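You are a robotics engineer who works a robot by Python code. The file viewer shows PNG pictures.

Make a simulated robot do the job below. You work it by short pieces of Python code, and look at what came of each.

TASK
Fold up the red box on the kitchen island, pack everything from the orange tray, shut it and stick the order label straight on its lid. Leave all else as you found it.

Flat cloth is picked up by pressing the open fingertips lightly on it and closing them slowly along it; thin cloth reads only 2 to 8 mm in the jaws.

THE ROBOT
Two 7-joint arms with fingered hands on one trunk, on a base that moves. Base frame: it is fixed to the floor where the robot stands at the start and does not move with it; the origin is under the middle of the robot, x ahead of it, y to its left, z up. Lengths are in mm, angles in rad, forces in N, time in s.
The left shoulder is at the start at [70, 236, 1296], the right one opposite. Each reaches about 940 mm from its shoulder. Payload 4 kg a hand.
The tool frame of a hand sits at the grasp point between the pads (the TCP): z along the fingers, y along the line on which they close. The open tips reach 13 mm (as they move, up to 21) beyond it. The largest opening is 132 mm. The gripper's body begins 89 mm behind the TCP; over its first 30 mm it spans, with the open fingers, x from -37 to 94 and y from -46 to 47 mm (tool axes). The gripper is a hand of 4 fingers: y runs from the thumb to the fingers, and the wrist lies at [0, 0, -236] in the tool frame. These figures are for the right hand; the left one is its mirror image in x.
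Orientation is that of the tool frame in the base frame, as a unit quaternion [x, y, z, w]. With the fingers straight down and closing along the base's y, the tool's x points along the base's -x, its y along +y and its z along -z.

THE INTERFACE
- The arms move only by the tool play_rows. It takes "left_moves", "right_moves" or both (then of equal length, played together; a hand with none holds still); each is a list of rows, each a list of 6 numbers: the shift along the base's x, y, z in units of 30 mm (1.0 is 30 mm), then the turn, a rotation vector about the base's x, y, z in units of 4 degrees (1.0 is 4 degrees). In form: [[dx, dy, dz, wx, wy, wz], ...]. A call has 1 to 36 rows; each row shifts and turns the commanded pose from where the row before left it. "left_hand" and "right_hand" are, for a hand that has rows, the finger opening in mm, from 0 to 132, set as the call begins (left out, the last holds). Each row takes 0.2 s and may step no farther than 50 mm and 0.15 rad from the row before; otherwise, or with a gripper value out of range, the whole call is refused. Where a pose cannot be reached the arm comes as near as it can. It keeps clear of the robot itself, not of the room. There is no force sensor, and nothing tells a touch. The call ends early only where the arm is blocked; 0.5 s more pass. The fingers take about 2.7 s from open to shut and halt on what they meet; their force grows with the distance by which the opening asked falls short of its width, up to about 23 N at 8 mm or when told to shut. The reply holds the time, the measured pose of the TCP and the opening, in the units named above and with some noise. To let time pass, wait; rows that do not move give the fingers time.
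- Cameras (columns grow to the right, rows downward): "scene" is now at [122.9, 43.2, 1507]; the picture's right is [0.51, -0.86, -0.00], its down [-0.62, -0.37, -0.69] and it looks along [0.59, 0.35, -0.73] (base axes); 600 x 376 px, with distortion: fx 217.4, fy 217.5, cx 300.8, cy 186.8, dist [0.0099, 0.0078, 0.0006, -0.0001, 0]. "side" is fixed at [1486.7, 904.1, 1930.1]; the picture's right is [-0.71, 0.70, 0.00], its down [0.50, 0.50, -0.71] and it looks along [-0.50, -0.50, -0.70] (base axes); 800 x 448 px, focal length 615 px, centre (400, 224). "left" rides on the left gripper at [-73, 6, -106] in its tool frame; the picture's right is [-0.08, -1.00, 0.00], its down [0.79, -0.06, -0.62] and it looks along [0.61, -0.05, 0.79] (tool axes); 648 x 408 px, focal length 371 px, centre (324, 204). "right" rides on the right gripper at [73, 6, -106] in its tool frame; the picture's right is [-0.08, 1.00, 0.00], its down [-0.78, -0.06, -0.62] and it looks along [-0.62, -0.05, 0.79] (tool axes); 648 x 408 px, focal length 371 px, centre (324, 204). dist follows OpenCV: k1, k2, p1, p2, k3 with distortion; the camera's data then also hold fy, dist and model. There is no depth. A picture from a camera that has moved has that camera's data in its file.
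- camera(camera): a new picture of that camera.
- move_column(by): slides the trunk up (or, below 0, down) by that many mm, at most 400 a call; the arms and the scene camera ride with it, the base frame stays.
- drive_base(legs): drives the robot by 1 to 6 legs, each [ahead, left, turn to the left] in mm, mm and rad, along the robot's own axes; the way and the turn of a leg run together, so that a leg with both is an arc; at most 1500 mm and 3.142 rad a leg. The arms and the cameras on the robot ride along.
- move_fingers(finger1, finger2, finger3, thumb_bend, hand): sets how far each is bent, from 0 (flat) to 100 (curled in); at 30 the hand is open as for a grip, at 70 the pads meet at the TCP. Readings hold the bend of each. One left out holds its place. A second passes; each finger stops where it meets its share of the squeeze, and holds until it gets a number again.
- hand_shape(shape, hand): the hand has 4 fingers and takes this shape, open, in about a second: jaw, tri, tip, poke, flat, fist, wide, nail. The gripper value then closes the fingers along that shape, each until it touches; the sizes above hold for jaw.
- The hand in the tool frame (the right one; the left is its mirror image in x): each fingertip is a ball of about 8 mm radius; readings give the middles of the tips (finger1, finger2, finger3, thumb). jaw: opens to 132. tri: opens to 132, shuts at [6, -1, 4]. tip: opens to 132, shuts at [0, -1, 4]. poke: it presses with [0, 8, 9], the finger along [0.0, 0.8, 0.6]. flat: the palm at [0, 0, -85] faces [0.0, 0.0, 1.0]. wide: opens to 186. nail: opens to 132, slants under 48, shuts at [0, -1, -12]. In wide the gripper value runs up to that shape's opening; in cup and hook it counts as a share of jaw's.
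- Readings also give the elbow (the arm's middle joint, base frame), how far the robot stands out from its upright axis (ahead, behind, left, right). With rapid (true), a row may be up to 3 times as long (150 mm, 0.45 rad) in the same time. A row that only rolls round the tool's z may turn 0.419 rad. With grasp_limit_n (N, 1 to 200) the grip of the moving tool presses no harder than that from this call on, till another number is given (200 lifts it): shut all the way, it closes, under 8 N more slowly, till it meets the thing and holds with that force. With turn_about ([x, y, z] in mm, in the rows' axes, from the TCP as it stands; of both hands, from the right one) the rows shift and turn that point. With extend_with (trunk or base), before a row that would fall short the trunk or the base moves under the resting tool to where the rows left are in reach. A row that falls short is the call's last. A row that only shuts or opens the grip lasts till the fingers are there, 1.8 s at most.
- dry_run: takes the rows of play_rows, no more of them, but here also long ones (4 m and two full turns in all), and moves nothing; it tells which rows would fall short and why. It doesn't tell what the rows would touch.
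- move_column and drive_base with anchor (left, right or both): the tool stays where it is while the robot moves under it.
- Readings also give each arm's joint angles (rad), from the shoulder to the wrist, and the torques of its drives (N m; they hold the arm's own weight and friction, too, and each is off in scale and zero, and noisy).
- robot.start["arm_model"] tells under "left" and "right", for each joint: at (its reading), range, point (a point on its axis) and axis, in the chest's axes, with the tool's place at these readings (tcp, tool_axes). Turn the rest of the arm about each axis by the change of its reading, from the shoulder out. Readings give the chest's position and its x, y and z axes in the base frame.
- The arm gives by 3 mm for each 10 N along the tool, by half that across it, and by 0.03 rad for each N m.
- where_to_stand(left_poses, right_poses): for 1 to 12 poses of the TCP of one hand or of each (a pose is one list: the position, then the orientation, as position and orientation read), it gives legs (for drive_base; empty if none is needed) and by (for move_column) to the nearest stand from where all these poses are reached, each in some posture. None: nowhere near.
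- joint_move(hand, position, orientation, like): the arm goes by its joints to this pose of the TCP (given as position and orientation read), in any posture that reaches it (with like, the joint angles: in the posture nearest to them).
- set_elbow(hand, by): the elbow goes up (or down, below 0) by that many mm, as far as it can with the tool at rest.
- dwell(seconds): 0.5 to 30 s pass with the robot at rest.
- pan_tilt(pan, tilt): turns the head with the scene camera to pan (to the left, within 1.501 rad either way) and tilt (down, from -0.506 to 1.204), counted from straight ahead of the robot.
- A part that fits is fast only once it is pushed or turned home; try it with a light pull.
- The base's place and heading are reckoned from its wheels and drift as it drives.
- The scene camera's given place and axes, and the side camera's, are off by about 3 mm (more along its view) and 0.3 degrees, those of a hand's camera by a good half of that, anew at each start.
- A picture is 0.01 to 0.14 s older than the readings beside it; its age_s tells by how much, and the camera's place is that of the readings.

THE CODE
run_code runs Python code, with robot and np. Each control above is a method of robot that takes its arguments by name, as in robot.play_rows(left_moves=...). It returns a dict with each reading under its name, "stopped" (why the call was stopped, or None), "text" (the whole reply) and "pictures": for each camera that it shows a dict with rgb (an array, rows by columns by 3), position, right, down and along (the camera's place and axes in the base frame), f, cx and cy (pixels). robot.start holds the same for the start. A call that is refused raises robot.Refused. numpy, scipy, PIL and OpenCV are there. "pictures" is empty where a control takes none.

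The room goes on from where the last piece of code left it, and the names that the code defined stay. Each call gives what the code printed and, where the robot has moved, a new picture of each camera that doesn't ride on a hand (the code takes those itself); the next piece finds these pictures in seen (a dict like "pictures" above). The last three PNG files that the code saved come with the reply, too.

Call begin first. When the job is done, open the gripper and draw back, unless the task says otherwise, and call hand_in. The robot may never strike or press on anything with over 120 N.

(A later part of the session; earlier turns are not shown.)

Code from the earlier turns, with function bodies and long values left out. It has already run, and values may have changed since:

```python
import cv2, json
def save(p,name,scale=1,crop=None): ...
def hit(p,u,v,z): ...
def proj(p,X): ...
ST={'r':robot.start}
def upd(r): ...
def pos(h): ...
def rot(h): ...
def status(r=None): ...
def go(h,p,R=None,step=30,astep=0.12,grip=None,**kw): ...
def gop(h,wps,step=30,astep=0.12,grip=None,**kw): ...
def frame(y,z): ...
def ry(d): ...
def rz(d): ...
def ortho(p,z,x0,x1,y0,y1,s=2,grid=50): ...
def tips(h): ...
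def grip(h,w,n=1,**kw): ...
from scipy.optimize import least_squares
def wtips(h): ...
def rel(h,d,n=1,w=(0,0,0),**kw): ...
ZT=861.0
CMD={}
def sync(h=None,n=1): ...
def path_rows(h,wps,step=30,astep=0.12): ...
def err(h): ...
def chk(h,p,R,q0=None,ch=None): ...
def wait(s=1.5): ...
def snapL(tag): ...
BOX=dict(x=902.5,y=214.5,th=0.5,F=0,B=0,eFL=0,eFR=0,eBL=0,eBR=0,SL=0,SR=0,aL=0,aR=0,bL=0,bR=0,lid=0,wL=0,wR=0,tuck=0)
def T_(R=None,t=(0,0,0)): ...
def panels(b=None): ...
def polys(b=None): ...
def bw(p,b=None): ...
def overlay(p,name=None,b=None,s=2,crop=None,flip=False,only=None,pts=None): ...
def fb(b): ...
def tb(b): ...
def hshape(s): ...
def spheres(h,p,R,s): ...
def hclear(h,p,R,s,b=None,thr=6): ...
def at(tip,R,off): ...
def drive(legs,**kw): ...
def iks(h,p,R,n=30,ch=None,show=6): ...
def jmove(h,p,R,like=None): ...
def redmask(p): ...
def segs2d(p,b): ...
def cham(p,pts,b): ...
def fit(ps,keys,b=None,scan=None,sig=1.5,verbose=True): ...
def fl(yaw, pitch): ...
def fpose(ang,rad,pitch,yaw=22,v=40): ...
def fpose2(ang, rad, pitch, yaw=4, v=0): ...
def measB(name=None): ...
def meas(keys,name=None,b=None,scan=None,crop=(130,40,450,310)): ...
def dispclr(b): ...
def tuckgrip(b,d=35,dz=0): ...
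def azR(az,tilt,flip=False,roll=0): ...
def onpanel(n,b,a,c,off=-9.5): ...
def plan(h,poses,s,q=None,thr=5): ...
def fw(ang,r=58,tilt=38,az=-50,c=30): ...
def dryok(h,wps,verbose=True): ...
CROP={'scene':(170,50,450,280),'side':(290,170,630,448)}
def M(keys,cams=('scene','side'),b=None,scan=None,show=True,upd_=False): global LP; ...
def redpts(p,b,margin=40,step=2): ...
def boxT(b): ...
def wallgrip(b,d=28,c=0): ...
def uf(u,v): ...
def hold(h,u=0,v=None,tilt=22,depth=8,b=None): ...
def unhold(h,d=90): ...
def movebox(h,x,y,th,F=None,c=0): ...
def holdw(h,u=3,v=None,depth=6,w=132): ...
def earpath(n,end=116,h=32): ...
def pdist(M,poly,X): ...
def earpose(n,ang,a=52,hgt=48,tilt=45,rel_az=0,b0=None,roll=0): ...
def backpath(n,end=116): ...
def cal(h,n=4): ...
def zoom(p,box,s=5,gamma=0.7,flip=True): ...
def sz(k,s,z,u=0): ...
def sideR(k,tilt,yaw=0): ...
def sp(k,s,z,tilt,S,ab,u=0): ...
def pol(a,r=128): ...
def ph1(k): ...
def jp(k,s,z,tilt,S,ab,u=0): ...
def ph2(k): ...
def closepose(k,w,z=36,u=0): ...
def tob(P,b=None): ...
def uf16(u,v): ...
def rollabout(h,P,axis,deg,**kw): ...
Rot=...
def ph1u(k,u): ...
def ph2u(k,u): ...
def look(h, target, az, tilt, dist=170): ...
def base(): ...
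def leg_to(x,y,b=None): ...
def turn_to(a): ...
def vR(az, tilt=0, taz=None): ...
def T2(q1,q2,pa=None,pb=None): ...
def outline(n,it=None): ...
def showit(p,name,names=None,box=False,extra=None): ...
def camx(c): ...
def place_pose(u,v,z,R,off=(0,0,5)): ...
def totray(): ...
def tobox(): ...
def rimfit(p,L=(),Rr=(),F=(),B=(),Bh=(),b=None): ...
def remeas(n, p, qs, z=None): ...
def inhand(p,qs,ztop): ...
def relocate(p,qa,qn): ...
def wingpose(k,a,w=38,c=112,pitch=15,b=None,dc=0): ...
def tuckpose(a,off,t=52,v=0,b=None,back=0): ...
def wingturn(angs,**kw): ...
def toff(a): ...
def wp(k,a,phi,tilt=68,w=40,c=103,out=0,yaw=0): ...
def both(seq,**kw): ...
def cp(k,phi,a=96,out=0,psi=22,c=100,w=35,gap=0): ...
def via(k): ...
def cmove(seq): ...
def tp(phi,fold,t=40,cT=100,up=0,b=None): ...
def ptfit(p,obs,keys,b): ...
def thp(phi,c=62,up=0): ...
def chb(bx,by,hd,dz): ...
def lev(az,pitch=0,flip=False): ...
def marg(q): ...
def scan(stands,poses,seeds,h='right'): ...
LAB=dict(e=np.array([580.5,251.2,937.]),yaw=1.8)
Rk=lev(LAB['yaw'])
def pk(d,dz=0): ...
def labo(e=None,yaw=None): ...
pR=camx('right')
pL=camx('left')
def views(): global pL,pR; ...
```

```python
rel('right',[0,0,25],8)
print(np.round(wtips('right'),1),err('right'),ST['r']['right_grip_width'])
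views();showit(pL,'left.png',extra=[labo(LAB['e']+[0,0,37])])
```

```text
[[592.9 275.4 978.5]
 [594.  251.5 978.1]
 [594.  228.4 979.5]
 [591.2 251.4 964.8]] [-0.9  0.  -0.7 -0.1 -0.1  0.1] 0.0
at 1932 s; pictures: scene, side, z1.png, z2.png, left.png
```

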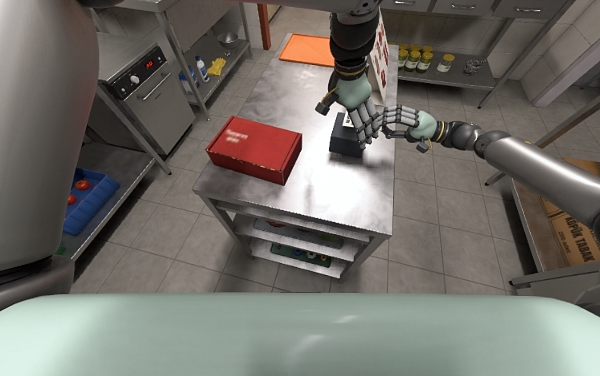

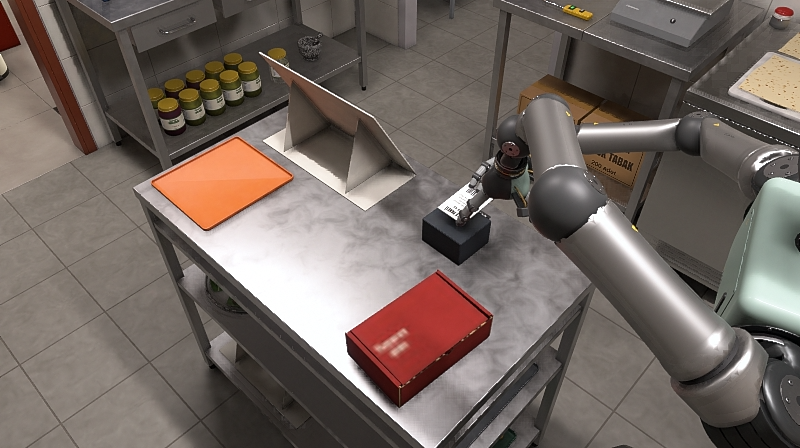

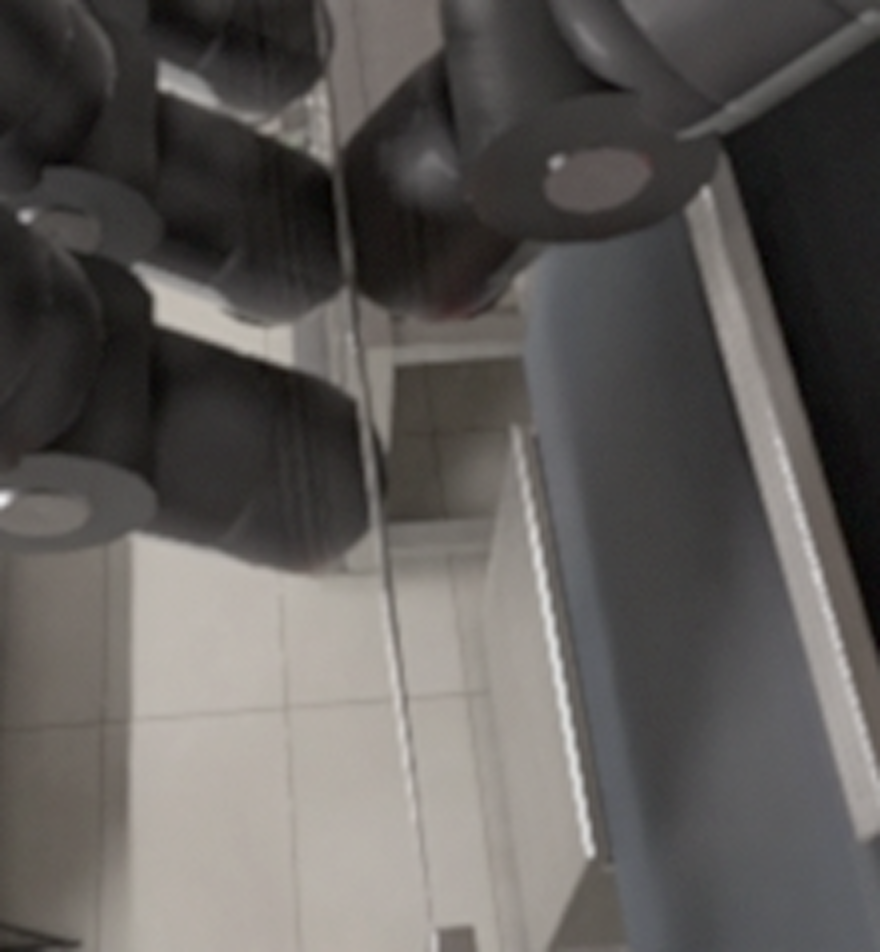

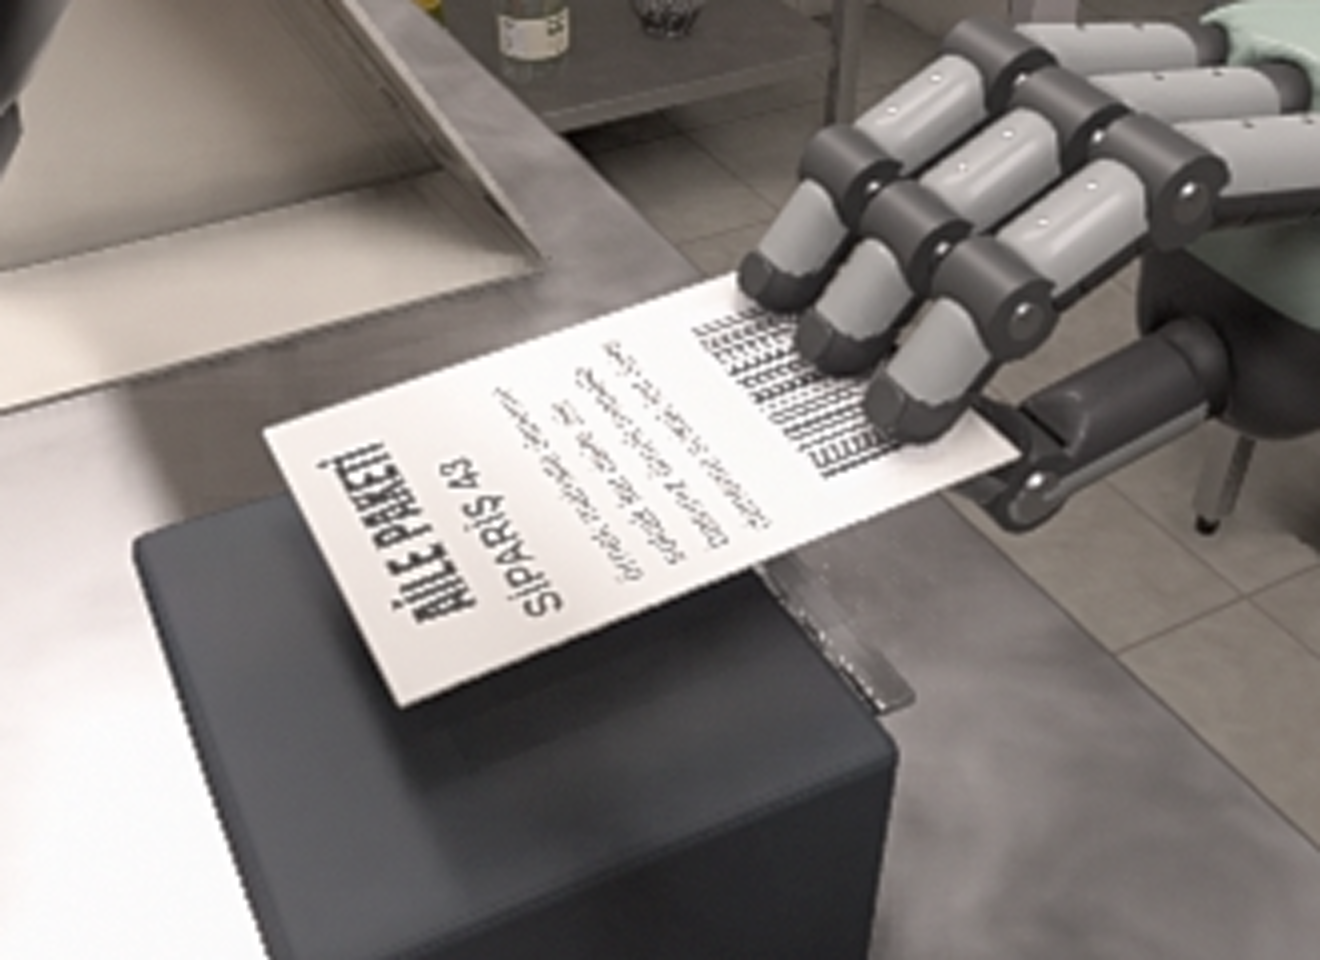

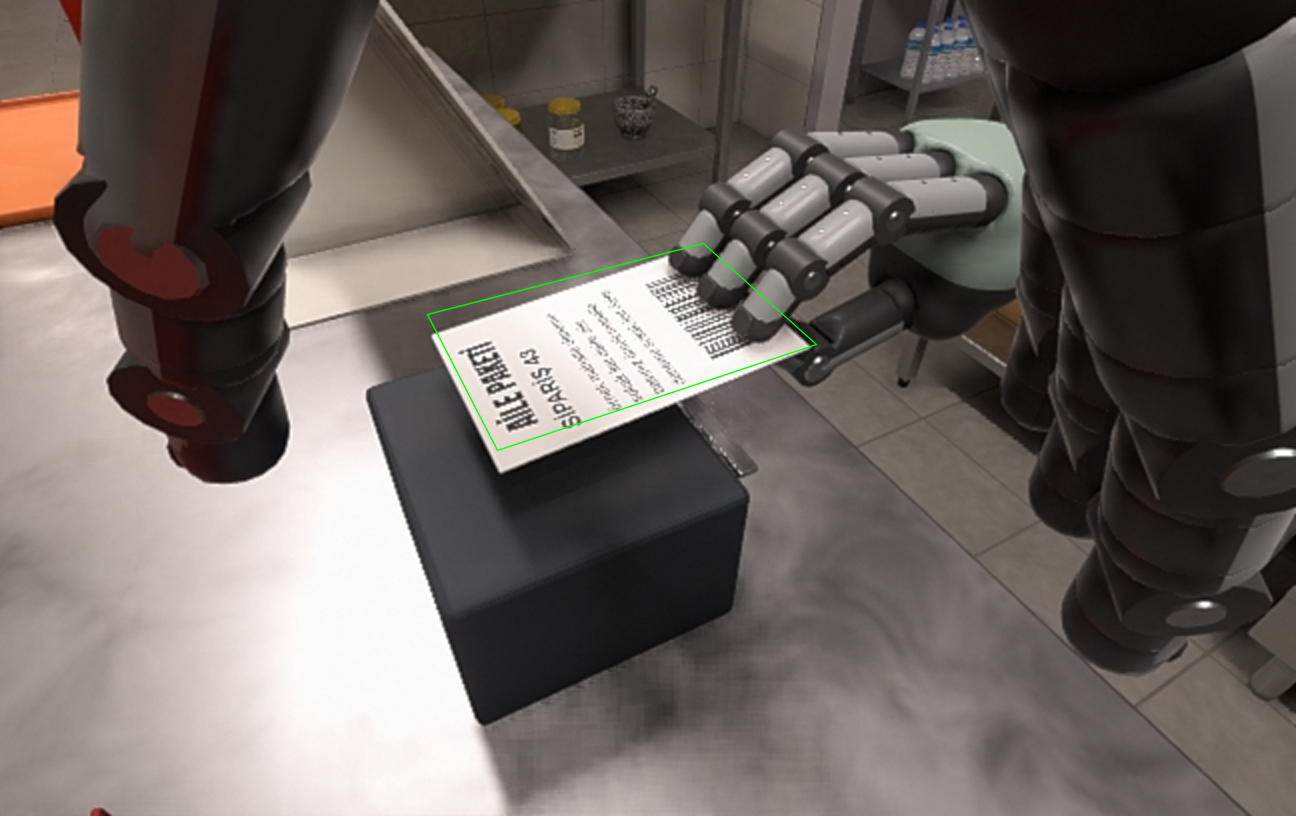

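```python
for bd in (0,10,20,30,45,70):
    c=hshape([bd]*4);print(bd,np.round(c[0],0),np.round(np.degrees(np.arctan2(c[0][4]-c[0][2],c[0][5]-c[0][3]))),np.round(c[3],0))
RL0=CMD['left'][1]
gop('left',[(np.array([800,480,1100.]),RL0),(np.array([1020,580,1120.]),vR(110))])
rel('right',[0,0,85],8)
q=None
for P,R in [([620,280,1060],lev(-10)),([690,320,1060],lev(-30)),([773,350,1060],lev(-54))]: q=chk('right',P,R,q)
rows=path_rows('right',[(np.array([773,350,1060.]),lev(-54))],15,0.06)
print(len(rows),robot.dry_run(right_moves=[list(map(float,x)) for x in rows])['text'][:600])
```

```text
0 [ 63. -54.  85. -29. 103. -12.] 47.0 [ -66.  -55.  -86.  -29. -100.  -11.]
10 [ 63. -54.  81. -26.  93.  -6.] 31.0 [-66. -55. -82. -26. -92.  -6.]
20 [ 63. -54.  78. -23.  84.  -1.] 15.0 [-66. -55. -77. -23. -84.  -1.]
30 [ 63. -54.  74. -20.  74.   5.] 0.0 [-66. -55. -73. -20. -76.   4.]
45 [ 60. -53.  60. -17.  50.   6.] -25.0 [-62. -53. -57. -18. -51.   4.]
70 [ 39. -44.  25. -11.   9.   5.] -45.0 [-42. -44. -26. -12.  -9.   4.]
right [ 620.  280. 1060.] e 0.0 0.0 q [0.84, 1.21, -1.1, 1.75, -0.02, 0.61, 1.24] elb [ 154.4  586.4 1130.8] clear sign/table (254, 151)
right [ 690.  320. 1060.] e 0.0 0.0 q [0.72, 1.16, -1.12, 2.13, 0.19, -0.11, 1.12] elb [ 162.6  589.5 1103.6] clear sign/table (302, 145)
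right [ 773.  350. 1060.] e 0.0 0.0 q [0.58, 0.61, -1.2, 2.2, 0.81, -0.74, 0.32] elb [306.9 576.3 972.6] clear sign/table (360, 62)
17 every row is in reach
right fingertips at the last pose, as now bent (base frame): [[795.0, 359.0, 1066.0], [776.0, 345.0, 1065.0], [757.0, 333.0, 1066.0], [775.0, 347.0, 1052.0]]
at 1937 s; pictures: scene, side
```

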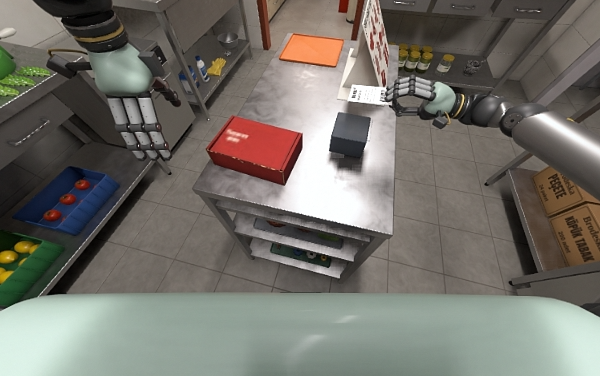

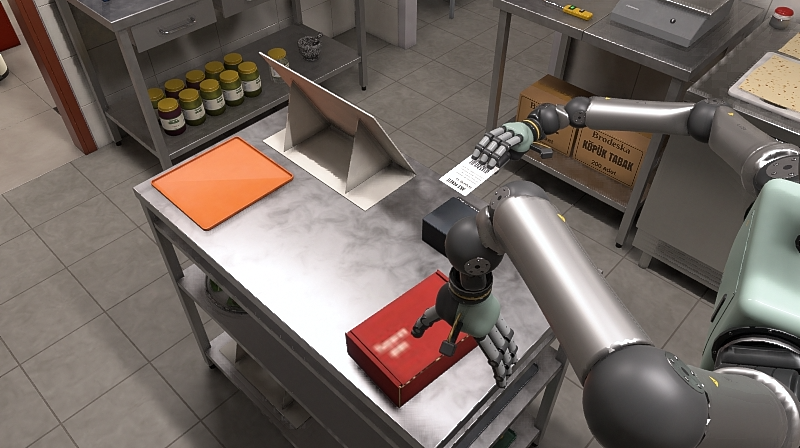

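```python
upd(robot.move_column(by=70));wait(0.5);sync()
go('right',np.array([773,350,1090.]),lev(-54),step=15,astep=0.06);status()
save(zoom(camx('right'),(240,170,460,408),3,gamma=0.7),'z1.png')
b0=base();l=leg_to(900,1000);drive([l])
turn_to(-91.8);status()
```

```text
left [1020.6, 580.3, 1189.0] y [-0.34, 0.94, -0.0] z [-0.0, -0.0, -1.0] w 131.4 jaw q [2.632, 0.738, -2.314, 2.005, -1.335, 0.675, -0.471] elb [1123.0, 862.0, 1517.8]
right [773.1, 349.8, 1090.9] y [-0.0, -0.0, 1.0] z [0.59, -0.81, -0.0] w 0.0 jaw q [0.496, 0.606, -1.185, 2.147, 0.801, -0.634, 0.337] elb [302.7, 597.6, 1031.4]
t 1943.5 stopped None base [621.9, 936.4, -1.261] trunk [-769.0, 171.0]
drive None [899.3, 995.7, -1.262] [628.0, 288.0, 535.0, 485.0]
drive None [901.9, 995.9, -1.599] [628.0, 288.0, 535.0, 485.0]
left [1158.1, 532.1, 1187.8] y [-0.01, 1.0, -0.0] z [0.0, -0.0, -1.0] w 131.4 jaw q [2.632, 0.738, -2.314, 2.005, -1.335, 0.675, -0.471] elb [1344.0, 766.7, 1517.2]
right [847.9, 396.0, 1092.0] y [-0.0, -0.0, 1.0] z [0.29, -0.96, -0.0] w 0.0 jaw q [0.496, 0.609, -1.185, 2.149, 0.801, -0.634, 0.337] elb [481.9, 785.3, 1030.2]
t 1948.6 stopped None base [901.9, 995.9, -1.599] trunk [-769.0, 171.0]
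at 1949 s; pictures: scene, side, z1.png
```

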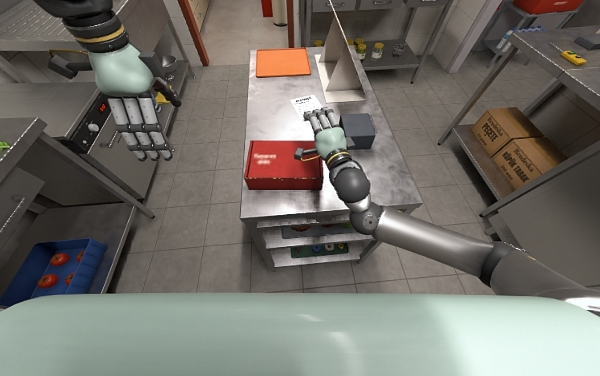

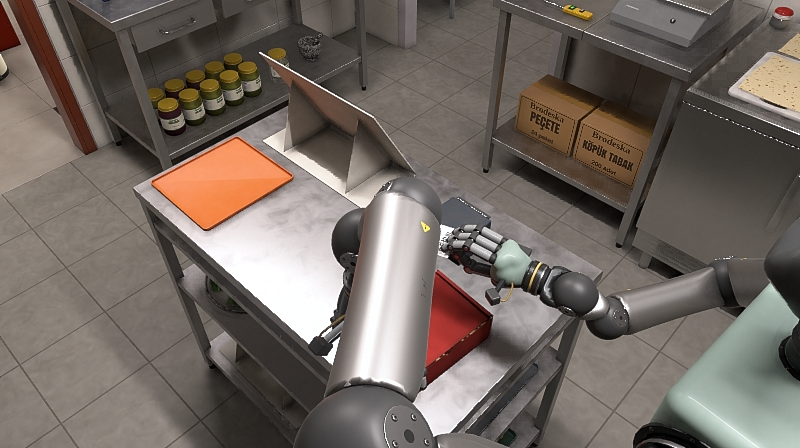

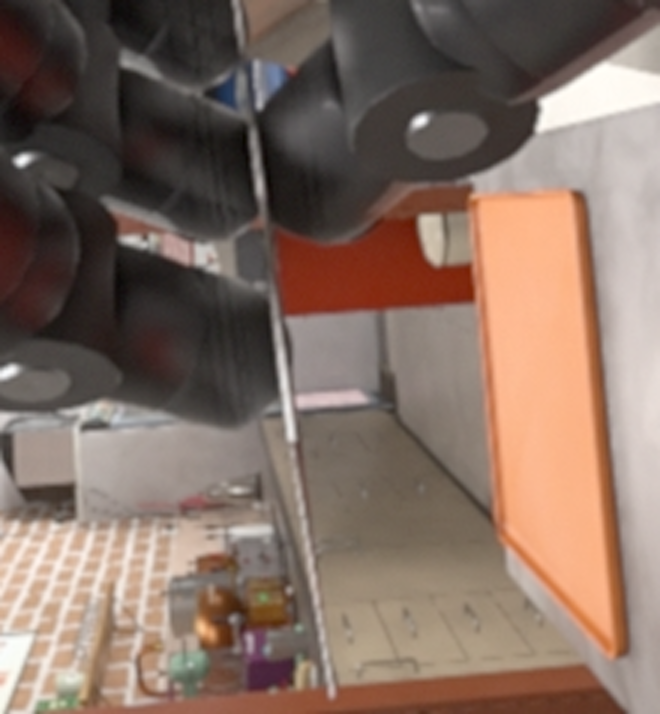

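```python
BOX.update(x=936.5,lid=90.7)
LP_=dict(pitch=5.,yaw=0.,near=12.,side=0.);VL=-20.;ZL=75.3
def labT():
    # label frame in the tool: origin at middle of far edge; x along label (toward far edge), z = normal (up)
    R=frame([0,1,0],[0,0,1]);t=np.radians(LP_['pitch']);x=np.array([0,-np.sin(t),np.cos(t)]);z=np.array([0,np.cos(t),np.sin(t)])
    Rm=Rot.from_matrix(np.c_[x,np.cross(z,x),z])*rz(LP_['yaw']);O=np.array([LP_['side'],-1,3.5])+Rm.apply([114.3-LP_['near'],0,0]);return O,Rm
def place(al,up=0,back=0):
    Rw=rz(BOX['th'])*ry(al);O,Rm=labT();R=Rw*Rm.inv();F=bw([57.5,VL,0]);F[2]=ZT+ZL+up
    return F-R.apply(O)-Rw.apply([back,0,0]),R
for al in (15,18,20,22,25,28):
    p,R=place(al);print(al,tob(p),np.round(R.as_matrix()[:,2],2),hclear('right',p,R,[71]*4,thr=10))
def pinR(tilt=40): return azR(BOX['th']-90,tilt)
Rn=pinR();print(np.round(Rn.as_matrix(),2))
pp=bw([47,VL,ZL+12])
for st_ in [(1000,1000,-100,0),(1050,1000,-105,0),(1100,1000,-105,0),(1150,1000,-110,0),(1050,1000,-91.8,0),(1100,1020,-100,0),(1100,970,-110,0)]:
    ch=chb(*st_);print(st_)
    q=None
    for a in [(20,60,0),(20,0,0),(20,0,60)]: q=chk('right',*place(*a),q,ch)
    chk('left',pp,Rn,[1.4,1.0,-1.7,1.8,-0.8,0.4,1.4],ch)
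```

```text
15 [-44.6 -20.  103.4] [-0.  -1.  -0.2] F:th0:2 F:th1:-9 lid:th0:8 lid:th1:-6 lid:th2:3 tuck:th0:7 tuck:th1:-5
18 [-43.  -20.  108.7] [-0.  -1.  -0.2] F:th0:2 F:th1:-5 lid:th0:8 lid:th1:0 lid:th2:9 tuck:th0:8 tuck:th1:0
20 [-41.8 -20.  112.2] [-0.  -1.  -0.3] F:th0:4 F:th1:-1 lid:th1:4 tuck:th1:4
22 [-40.4 -20.  115.6] [-0.  -1.  -0.3] F:th0:7 F:th1:4 lid:th1:8 tuck:th1:8
25 [-38.2 -20.  120.7] [-0.  -0.9 -0.3] 
28 [-35.7 -20.  125.6] [-0.  -0.9 -0.4] 
[[-0.  -0.8 -0.6]
 [-1.   0.   0. ]
 [ 0.   0.6 -0.8]]
(1000, 1000, -100, 0)
right [ 917.7  448.9 1033.2] e 0.0 0.0 q [0.35, 0.18, -1.21, 2.07, 1.3, -0.8, -0.31] elb [699.4 851.4 967. ] clear sign/table (519, 56)
right [917.7 448.9 973.2] e 0.0 0.0 q [0.31, 0.24, -1.25, 1.95, 1.18, -0.7, -0.08] elb [679.6 870.7 964.2] clear sign/table (529, 53)
right [919.4 505.2 993.7] e 0.0 0.0 q [0.21, 0.23, -1.3, 2.13, 1.34, -0.63, -0.32] elb [690.1 905.  953.1] clear sign/table (577, 42)
left [915.1 360.1 951. ] e 0.0 0.0 q [1.52, 0.54, -1.79, 1.34, -0.71, 0.39, 1.08] elb [1311.5  558.1 1266.6] clear sign/table (388, 126)
(1050, 1000, -105, 0)
right [ 917.7  448.9 1033.2] e 0.0 0.0 q [0.43, 0.31, -1.24, 2.09, 1.13, -0.88, -0.09] elb [689.3 869.  984.2] clear sign/table (519, 73)
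right [917.7 448.9 973.2] e 0.0 0.0 q [0.38, 0.35, -1.28, 1.98, 1.03, -0.75, 0.1] elb [679.1 889.6 980.3] clear sign/table (529, 69)
right [919.4 505.2 993.7] e 0.0 0.0 q [0.28, 0.36, -1.32, 2.16, 1.22, -0.71, -0.15] elb [686.  922.5 968.3] clear sign/table (577, 57)
left [915.1 360.1 951. ] e 0.0 0.0 q [1.5, 0.56, -1.77, 1.37, -0.71, 0.32, 1.14] elb [1331.3  534.8 1262.8] clear sign/table (388, 126)
(1100, 1000, -105, 0)
right [ 917.7  448.9 1033.2] e 0.0 0.0 q [0.46, 0.49, -1.21, 2.15, 0.97, -0.91, 0.13] elb [ 680.5  885.2 1006. ] clear sign/table (519, 95)
right [917.7 448.9 973.2] e 0.0 0.0 q [0.4, 0.51, -1.25, 2.03, 0.91, -0.76, 0.26] elb [ 678.9  903.4 1000.4] clear sign/table (529, 87)
right [919.4 505.2 993.7] e 0.0 0.0 q [0.3, 0.53, -1.28, 2.22, 1.1, -0.75, 0.02] elb [680.5 936.5 991. ] clear sign/table (577, 80)
left [915.1 360.1 951. ] e 0.0 0.0 q [1.5, 0.44, -1.78, 1.27, -0.69, 0.32, 1.18] elb [1337.1  528.1 1261.5] clear sign/table (388, 126)
(1150, 1000, -110, 0)
right [ 917.7  448.9 1033.2] e 0.0 0.0 q [0.5, 0.59, -1.15, 2.13, 0.63, -0.89, 0.44] elb [ 690.1  925.8 1027.8] clear sign/table (519, 117)
right [917.7 448.9 973.2] e 0.0 0.0 q [0.45, 0.58, -1.2, 2.01, 0.66, -0.74, 0.46] elb [ 698.6  939.7 1016.7] clear sign/table (529, 93)
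right [919.4 505.2 993.7] e 0.0 0.0 q [0.36, 0.64, -1.23, 2.2, 0.82, -0.76, 0.28] elb [ 690.1  974.7 1015.5] clear sign/table (577, 104)
left [915.1 360.1 951. ] e 0.0 0.0 q [1.5, 0.45, -1.76, 1.26, -0.69, 0.27, 1.23] elb [1349.5  509.5 1259.2] clear sign/table (388, 126)
(1050, 1000, -91.8, 0)
right [ 917.7  448.9 1033.2] e 0.0 0.0 q [0.27, 0.42, -1.09, 2.25, 1.34, -0.81, -0.29] elb [690.9 841.9 975.7] clear sign/table (519, 65)
right [917.7 448.9 973.2] e 0.0 0.0 q [0.22, 0.49, -1.14, 2.12, 1.22, -0.7, -0.03] elb [670.1 859.2 979.4] clear sign/table (529, 68)
right [919.4 505.2 993.7] e 0.0 0.0 q [0.11, 0.46, -1.18, 2.3, 1.37, -0.62, -0.27] elb [680.6 896.2 967.7] clear sign/table (577, 57)
left [915.1 360.1 951. ] e 0.0 0.0 q [1.54, 0.16, -1.87, 1.06, -0.67, 0.49, 1.12] elb [1295.7  577.1 1268.9] clear sign/table (388, 126)
(1100, 1020, -100, 0)
right [ 917.7  448.9 1033.2] e 0.0 0.0 q [0.45, 0.55, -1.16, 2.16, 0.99, -0.92, 0.15] elb [ 673.5  877.5 1013.6] clear sign/table (519, 103)
right [917.7 448.9 973.2] e 0.0 0.0 q [0.39, 0.56, -1.21, 2.03, 0.94, -0.78, 0.28] elb [ 672.5  894.9 1007.5] clear sign/table (529, 87)
right [919.4 505.2 993.7] e 0.0 0.0 q [0.29, 0.58, -1.23, 2.22, 1.14, -0.76, 0.03] elb [674.1 926.6 997.3] clear sign/table (577, 86)
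left [915.1 360.1 951. ] e 0.0 0.0 q [1.53, 0.24, -1.85, 1.04, -0.66, 0.46, 1.16] elb [1308.5  565.  1266.4] clear sign/table (388, 126)
(1100, 970, -110, 0)
right [ 917.7  448.9 1033.2] e 0.0 0.0 q [0.44, 0.44, -1.26, 2.18, 0.97, -0.89, 0.07] elb [688.5 890.1 996.8] clear sign/table (519, 86)
right [917.7 448.9 973.2] e 0.0 0.0 q [0.39, 0.47, -1.3, 2.06, 0.9, -0.74, 0.21] elb [685.1 909.2 993.1] clear sign/table (529, 82)
right [919.4 505.2 993.7] e 0.0 0.0 q [0.28, 0.5, -1.33, 2.24, 1.08, -0.72, -0.02] elb [687.7 944.6 984.5] clear sign/table (577, 74)
left [915.1 360.1 951. ] e 0.0 0.0 q [1.48, 0.63, -1.73, 1.51, -0.7, 0.19, 1.24] elb [1361.5  486.2 1256.4] clear sign/table (388, 126)
at 1949 s; pictures: none, as the robot has not moved
```

```python
drive([leg_to(1100,1000)]);turn_to(-105)
go('right',*place(23,50),step=12,astep=0.05)
p,R=look('left',(917,405,950),180,5,300);chk('left',p,R);print(hclear('left',p,R,[30]*4,thr=50))
go('left',p,R);status()
def labw(h='right'):
    O,Rm=labT();R=rot(h);F=pos(h)+R.apply(O);Rw=R*Rm
    return F+Rw.apply([[0,38.1,0],[0,-38.1,0],[-114.3,-38.1,0],[-114.3,38.1,0],[0,38.1,0]])
pL=camx('left');showit(pL,'left.png',box=True,extra=[labw()])
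pS=camx('scene');overlay(pS,'scene.png',BOX,s=3,crop=CROP['scene'])
```

```text
drive None [1097.5, 1004.1, -1.605] [628.0, 288.0, 535.0, 485.0]
drive None [1096.9, 1001.4, -1.819] [628.0, 288.0, 535.0, 485.0]
left [1041.   414.  1070.7] e 0.0 0.0 q [2.12, 0.31, -2.16, 1.55, -1.07, 0.54, -0.08] elb [1309.8  568.3 1452.2] clear sign/table (466, 271)

left [1040.7, 413.4, 1071.0] y [-0.0, 1.0, 0.0] z [-0.08, -0.0, -1.0] w 131.4 jaw q [2.135, 0.307, -2.171, 1.571, -1.063, 0.538, -0.058] elb [1309.8, 570.0, 1456.8]
right [914.6, 446.5, 1027.6] y [-0.02, -0.31, 0.95] z [-0.03, -0.95, -0.31] w 0.0 jaw q [0.459, 0.497, -1.194, 2.166, 0.956, -0.97, 0.136] elb [679.2, 883.9, 1010.1]
t 1957.5 stopped None base [1096.9, 1001.4, -1.819] trunk [-769.0, 171.0]
at 1957 s; pictures: scene, side, left.png, scene.png
```

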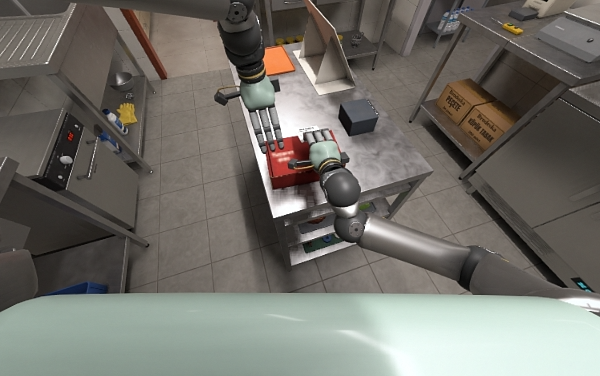

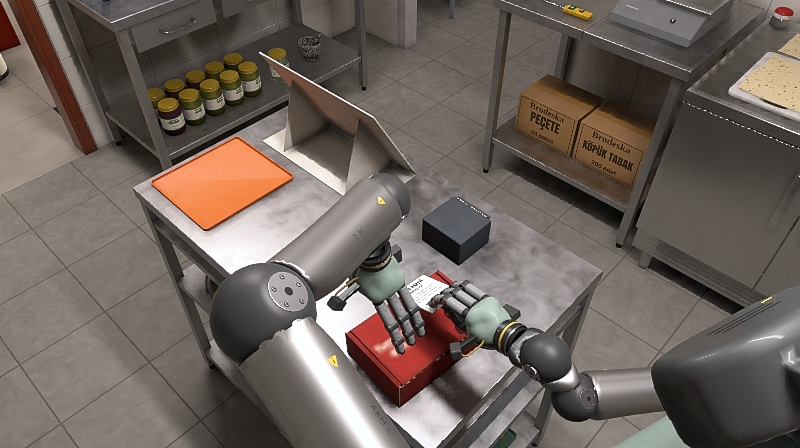

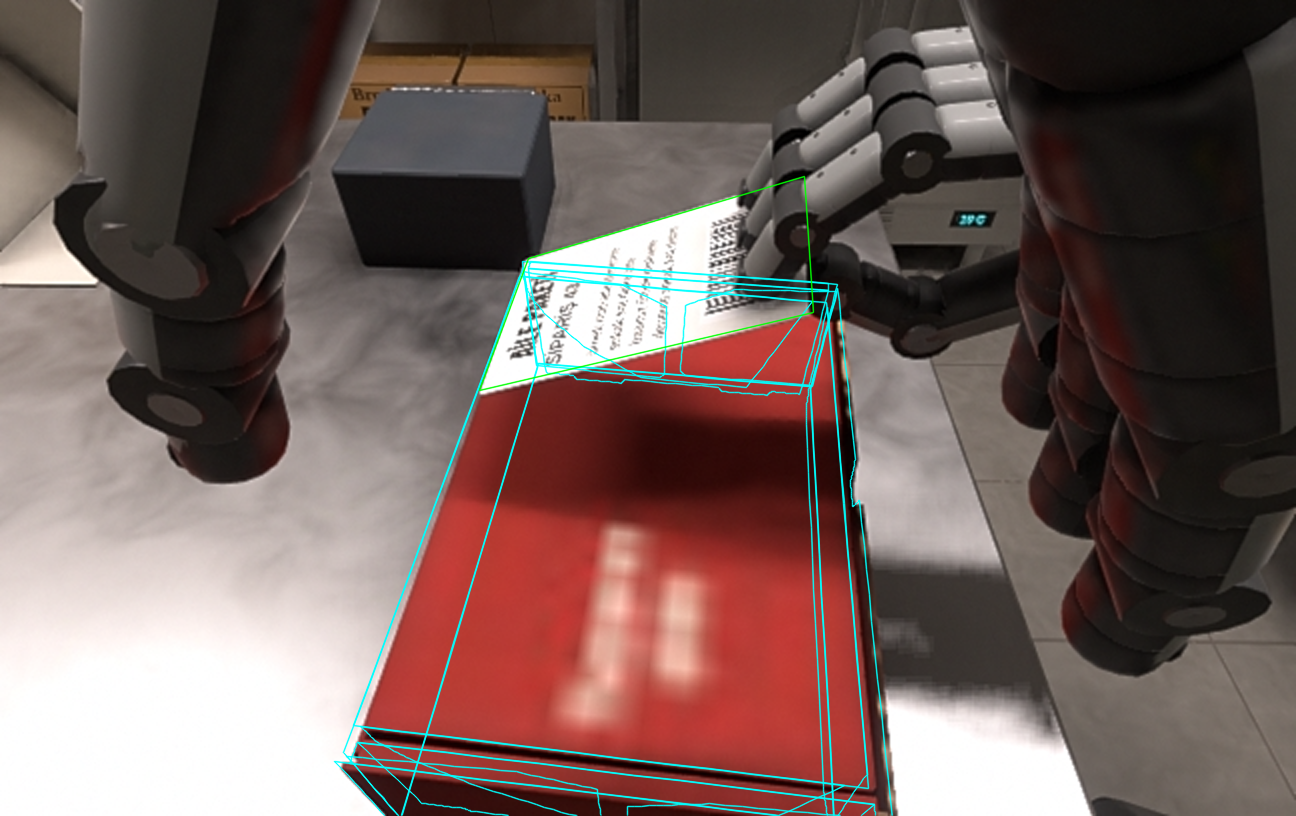

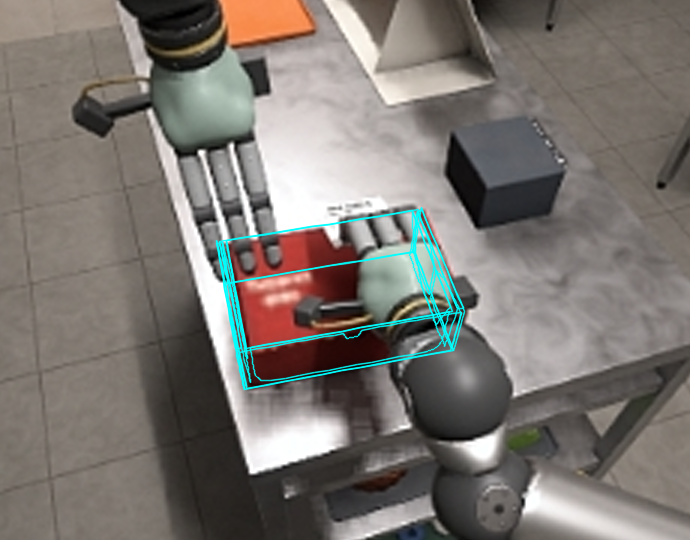

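```python
for tl in (-10,-20):
    p,R=look('left',(925,400,940),180,tl,310);q=chk('left',p,R);print(hclear('left',p,R,[30]*4,thr=50))
go('left',p,R);wait(0.5)
pL=camx('left');showit(pL,'left.png',box=True,extra=[labw()])
save(ortho(pL,ZT+75.5,795,1075,300,510,s=4,grid=20),'o1.png');status()
```

```text
left [1018.3  409.5 1097.5] e 0.0 0.0 q [2.18, -0.05, -2.32, 1.26, -1.23, 0.78, -0.18] elb [1191.3  597.1 1468.6] clear sign/table (434, 297)

left [ 989.5  409.5 1111.3] e 2.8 1.6 q [2.13, -0.34, -2.51, 0.96, -1.41, 0.98, -0.38] elb [1103.8  631.  1439.4] clear sign/table (414, 306)

!! left hand out of reach, approached as far as the arm can: row 4 (row 4: joint 3 at its end (1 is at the shoulder); short by 5.0 mm and 0.035 rad)
STOPPED: None
Traceback (most recent call last):
  File "code203", line 3, in <module>
    go('left',p,R);wait(0.5)
    ~~^^^^^^^^^^^^
  File "code3", line 38, in go
    return play(rows if h=='left' else None,rows if h=='right' else None,**kw)
  File "code14", line 25, in play
    raise RuntimeError('move fell short')
RuntimeError: move fell short
at 1960 s; pictures: scene, side
```

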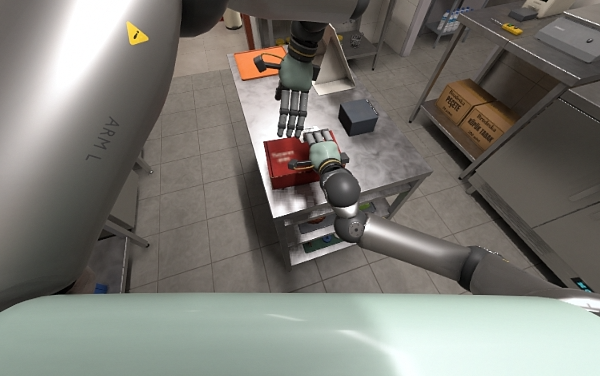

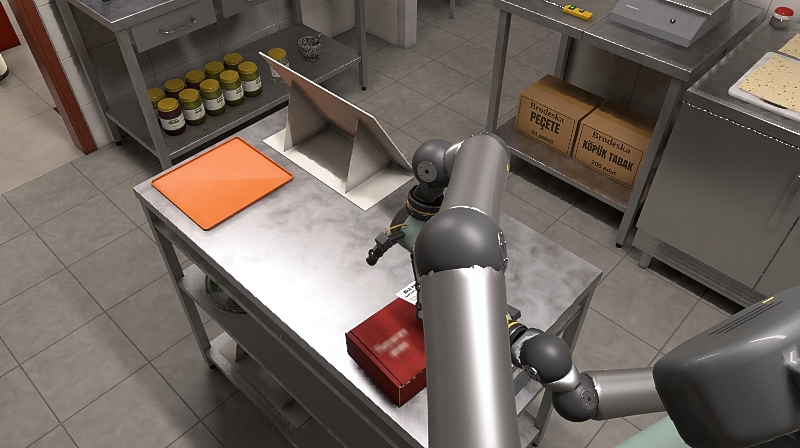

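```python
p,R=look('left',(930,402,940),180,-14,310);go('left',p,R);wait(0.5)
pL=camx('left');showit(pL,'left.png',box=True,extra=[labw()])
save(ortho(pL,ZT+75.5,795,1075,300,510,s=4,grid=20),'o1.png');status()
```

```text
left [1012.1, 410.5, 1104.9] y [-0.0, 1.0, 0.0] z [0.25, 0.0, -0.97] w 131.4 jaw q [2.175, -0.159, -2.388, 1.162, -1.299, 0.867, -0.243] elb [1157.7, 610.5, 1464.3]
right [914.6, 446.9, 1027.6] y [-0.02, -0.31, 0.95] z [-0.03, -0.95, -0.31] w 0.0 jaw q [0.457, 0.497, -1.194, 2.164, 0.953, -0.967, 0.14] elb [677.0, 880.6, 1008.6]
t 1961.3 stopped None base [1096.9, 1001.4, -1.819] trunk [-769.0, 171.0]
at 1961 s; pictures: scene, side, left.png, o1.png
```

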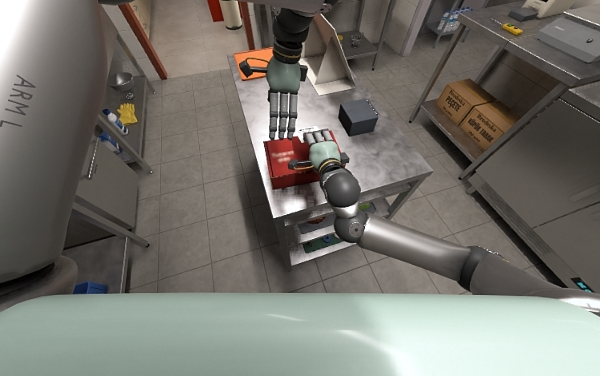

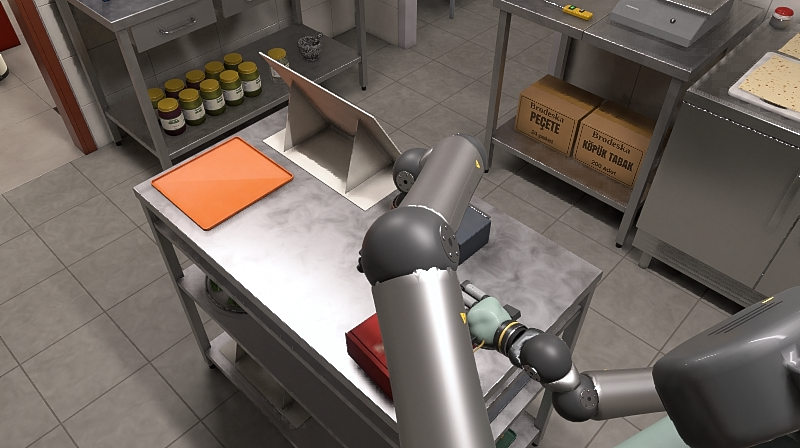

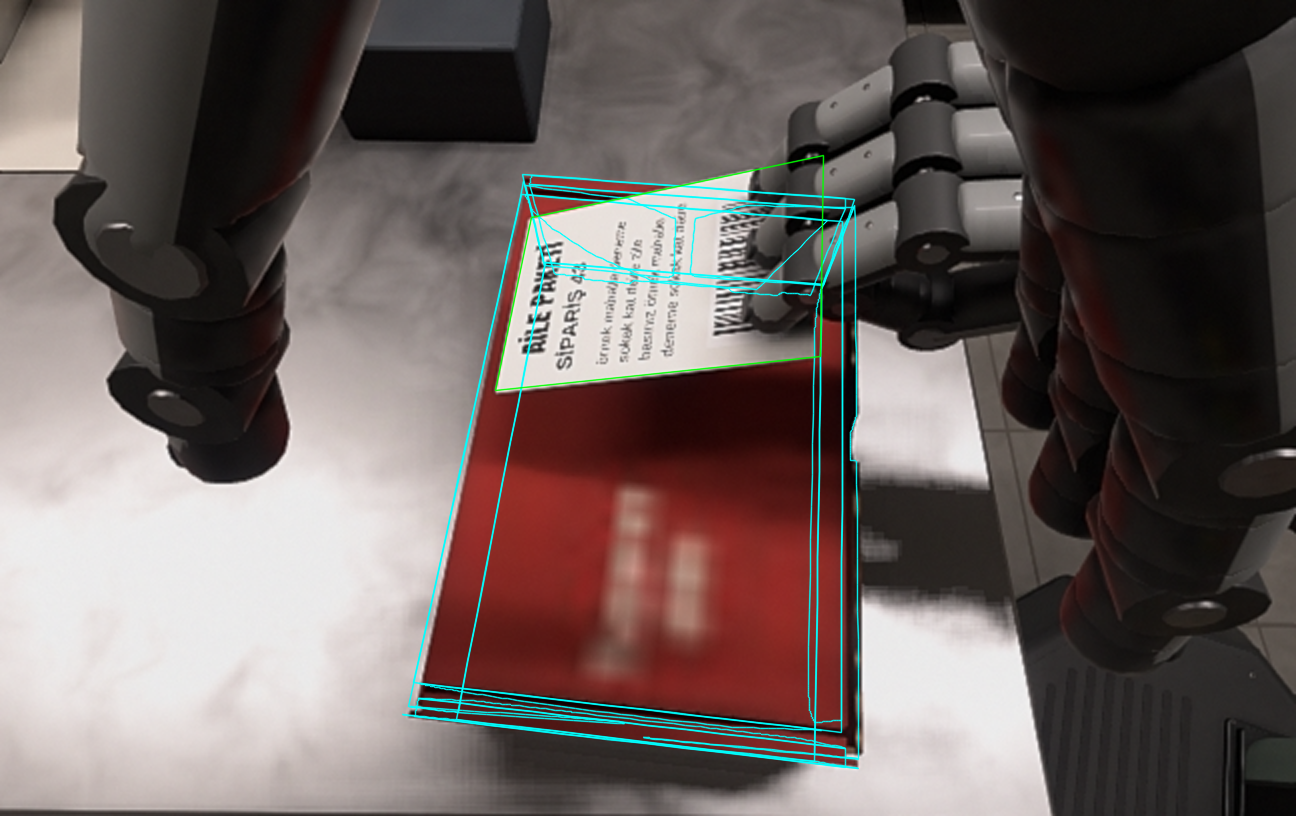

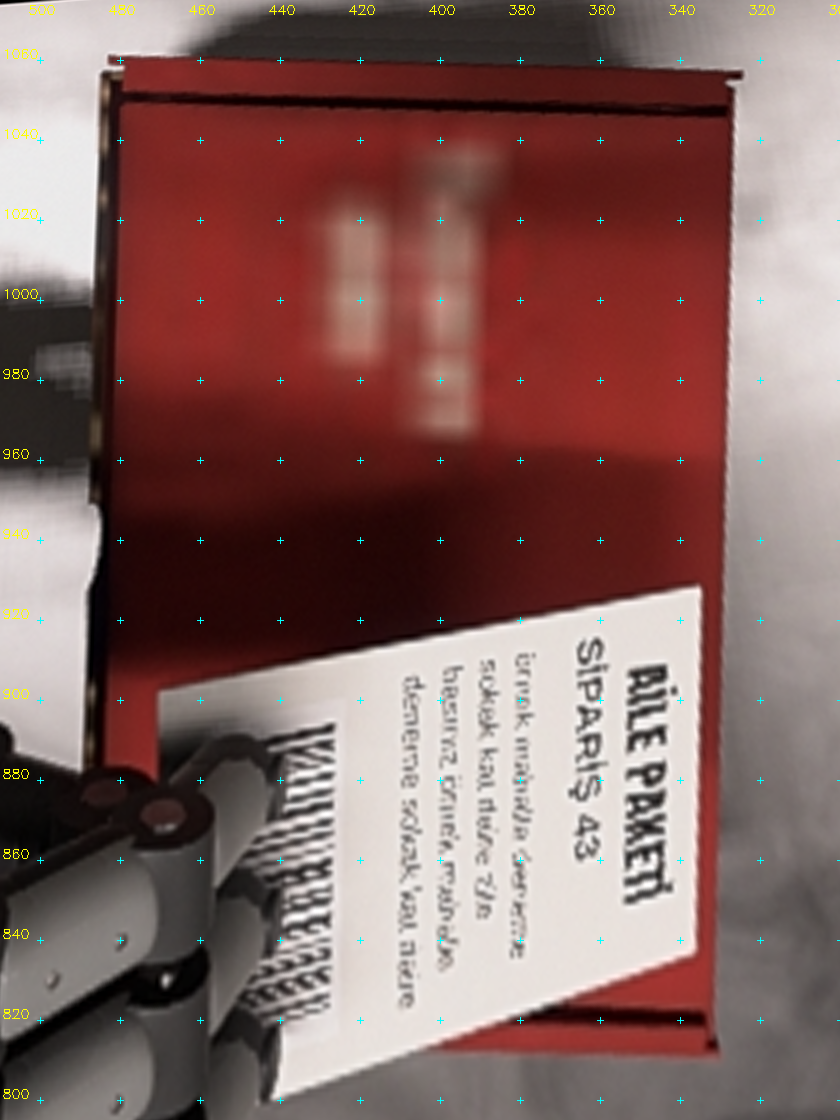

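```python
from scipy.ndimage import map_coordinates
BOX.update(x=936.1,y=407.5,th=-91.6)
def edgepts(p,A,B,ts,rad=5,sign=None,chan=2):
    g=cv2.GaussianBlur(p['rgb'][...,chan].astype(np.float32),(0,0),0.6);out=[]
    a,b=proj(p,np.array([A,B]));d=(b-a)/np.linalg.norm(b-a);n=np.array([-d[1],d[0]])
    for t in ts:
        c=proj(p,np.array([A+(B-A)*t]))[0];s=np.arange(-rad,rad+.01,0.1);X=c+s[:,None]*n
        v=map_coordinates(g,[X[:,1]-0.5,X[:,0]-0.5],order=3,mode='nearest');gr=np.abs(np.gradient(v));i=gr.argmax()
        if 2<i<len(s)-3 and gr[i]>1.5: out.append(X[i])
    return np.array(out)
def lres(p,A,B,E):
    a,b=proj(p,np.array([A,B]));d=(b-a)/np.linalg.norm(b-a);return (E-a)@np.array([-d[1],d[0]])
def labfit(p,C,spec,prior=(0.3,0.3,0.3,0.3,0.3,0.05)):
    E=[(i,edgepts(p,C[i],C[i+1],ts)) for i,ts in spec];E=[e for e in E if len(e[1])]
    c0=C[:4].mean(0)
    def mv(x): return c0+x[:3]+Rot.from_rotvec(np.radians(x[3:])).apply(C-c0)
    def f(x):
        D=mv(x);return np.concatenate([lres(p,D[i],D[i+1],e) for i,e in E]+[x*np.array(prior)])
    s=least_squares(f,np.zeros(6),loss='soft_l1',f_scale=0.3);D=mv(s.x)
    ax=(D[0]+D[1]-D[2]-D[3])/2;ay=D[0]-D[1]
    print('x',np.round(s.x,2).tolist(),'n',[len(e) for i,e in E],'rms',np.round(np.std(s.fun[:-6]),2))
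    print('yaw long',round(np.degrees(np.arctan2(ax[1],ax[0])),2),'yaw far edge',round(np.degrees(np.arctan2(ay[1],ay[0]))-90,2),'pitch',round(np.degrees(np.arcsin(-ax[2]/114.3)),2),'roll',round(np.degrees(np.arcsin(ay[2]/76.2)),2),'far mid',tob((D[0]+D[1])/2).tolist())
    return D
SPEC=[(0,np.linspace(.05,.95,20)),(1,np.linspace(.03,.72,20)),(2,np.linspace(.8,.97,4)),(3,np.linspace(.03,.97,24))]
D=labfit(pL,labw(),SPEC)
print([tob(x).tolist() for x in D[:4]]);print([tob(x).tolist() for x in labw()[:4]])
A,B=bw([78.5,110,75.5]),bw([78.5,-110,75.5]);E=edgepts(pL,A,B,np.linspace(0,1,30),chan=2)
W=np.array([hit(pL,u,v,ZT+75) for u,v in E]);c=np.polyfit(W[:,0]-936,W[:,1],1);print('back edge',np.degrees(np.arctan(c[0])),c[1],np.std(np.polyval(c,W[:,0]-936)-W[:,1]))
```

```text
x [-0.68, -1.56, -1.99, 0.59, 1.17, 0.58] n [20, 20, 3, 24] rms 0.13
yaw long -91.47 yaw far edge -91.12 pitch 23.48 roll -0.8 far mid [59.8, -23.1, 122.2]
[[59.5, 15.0, 121.7], [60.1, -61.1, 122.8], [-44.7, -61.4, 168.3], [-45.3, 14.8, 167.2]]
[[58.5, 15.6, 125.0], [58.4, -60.6, 124.5], [-46.9, -60.7, 169.0], [-46.7, 15.5, 169.5]]
back edge -1.3284535464059162 328.94144880435414 0.07675250705546781
at 1961 s; pictures: none, as the robot has not moved
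```

```python
BOX.update(th=-91.4,y=407.3)
def placec(al,up=0,back=0,dv=0,du=0):
    p,R=place(al,up,back);return p+rz(BOX['th']).apply([du,dv,0]),R
go('right',*placec(23,10,dv=2.5,du=-2.5),step=5);wait(0.5)
print(err('right'))
pL=camx('left');D=labfit(pL,labw(),SPEC);showit(pL,'left.png',extra=[D])
pR=camx('right');showit(pR,'right.png',box=True,extra=[labw()])
print([tob(x).tolist() for x in labw()[:4]])
```

```text
[-1.5 -1.1 -0.2 -0.2 -0.2 -0.3]
x [-1.95, -1.06, -0.9, 0.86, 0.21, -0.62] n [20, 20, 3, 24] rms 0.11
yaw long -92.3 yaw far edge -92.29 pitch 23.67 roll -0.01 far mid [57.0, -21.9, 83.7]
[[56.5, 18.8, 85.6], [56.1, -57.4, 85.2], [-49.3, -57.1, 129.6], [-48.9, 19.1, 129.9]]
at 1964 s; pictures: scene, side, left.png, right.png
```

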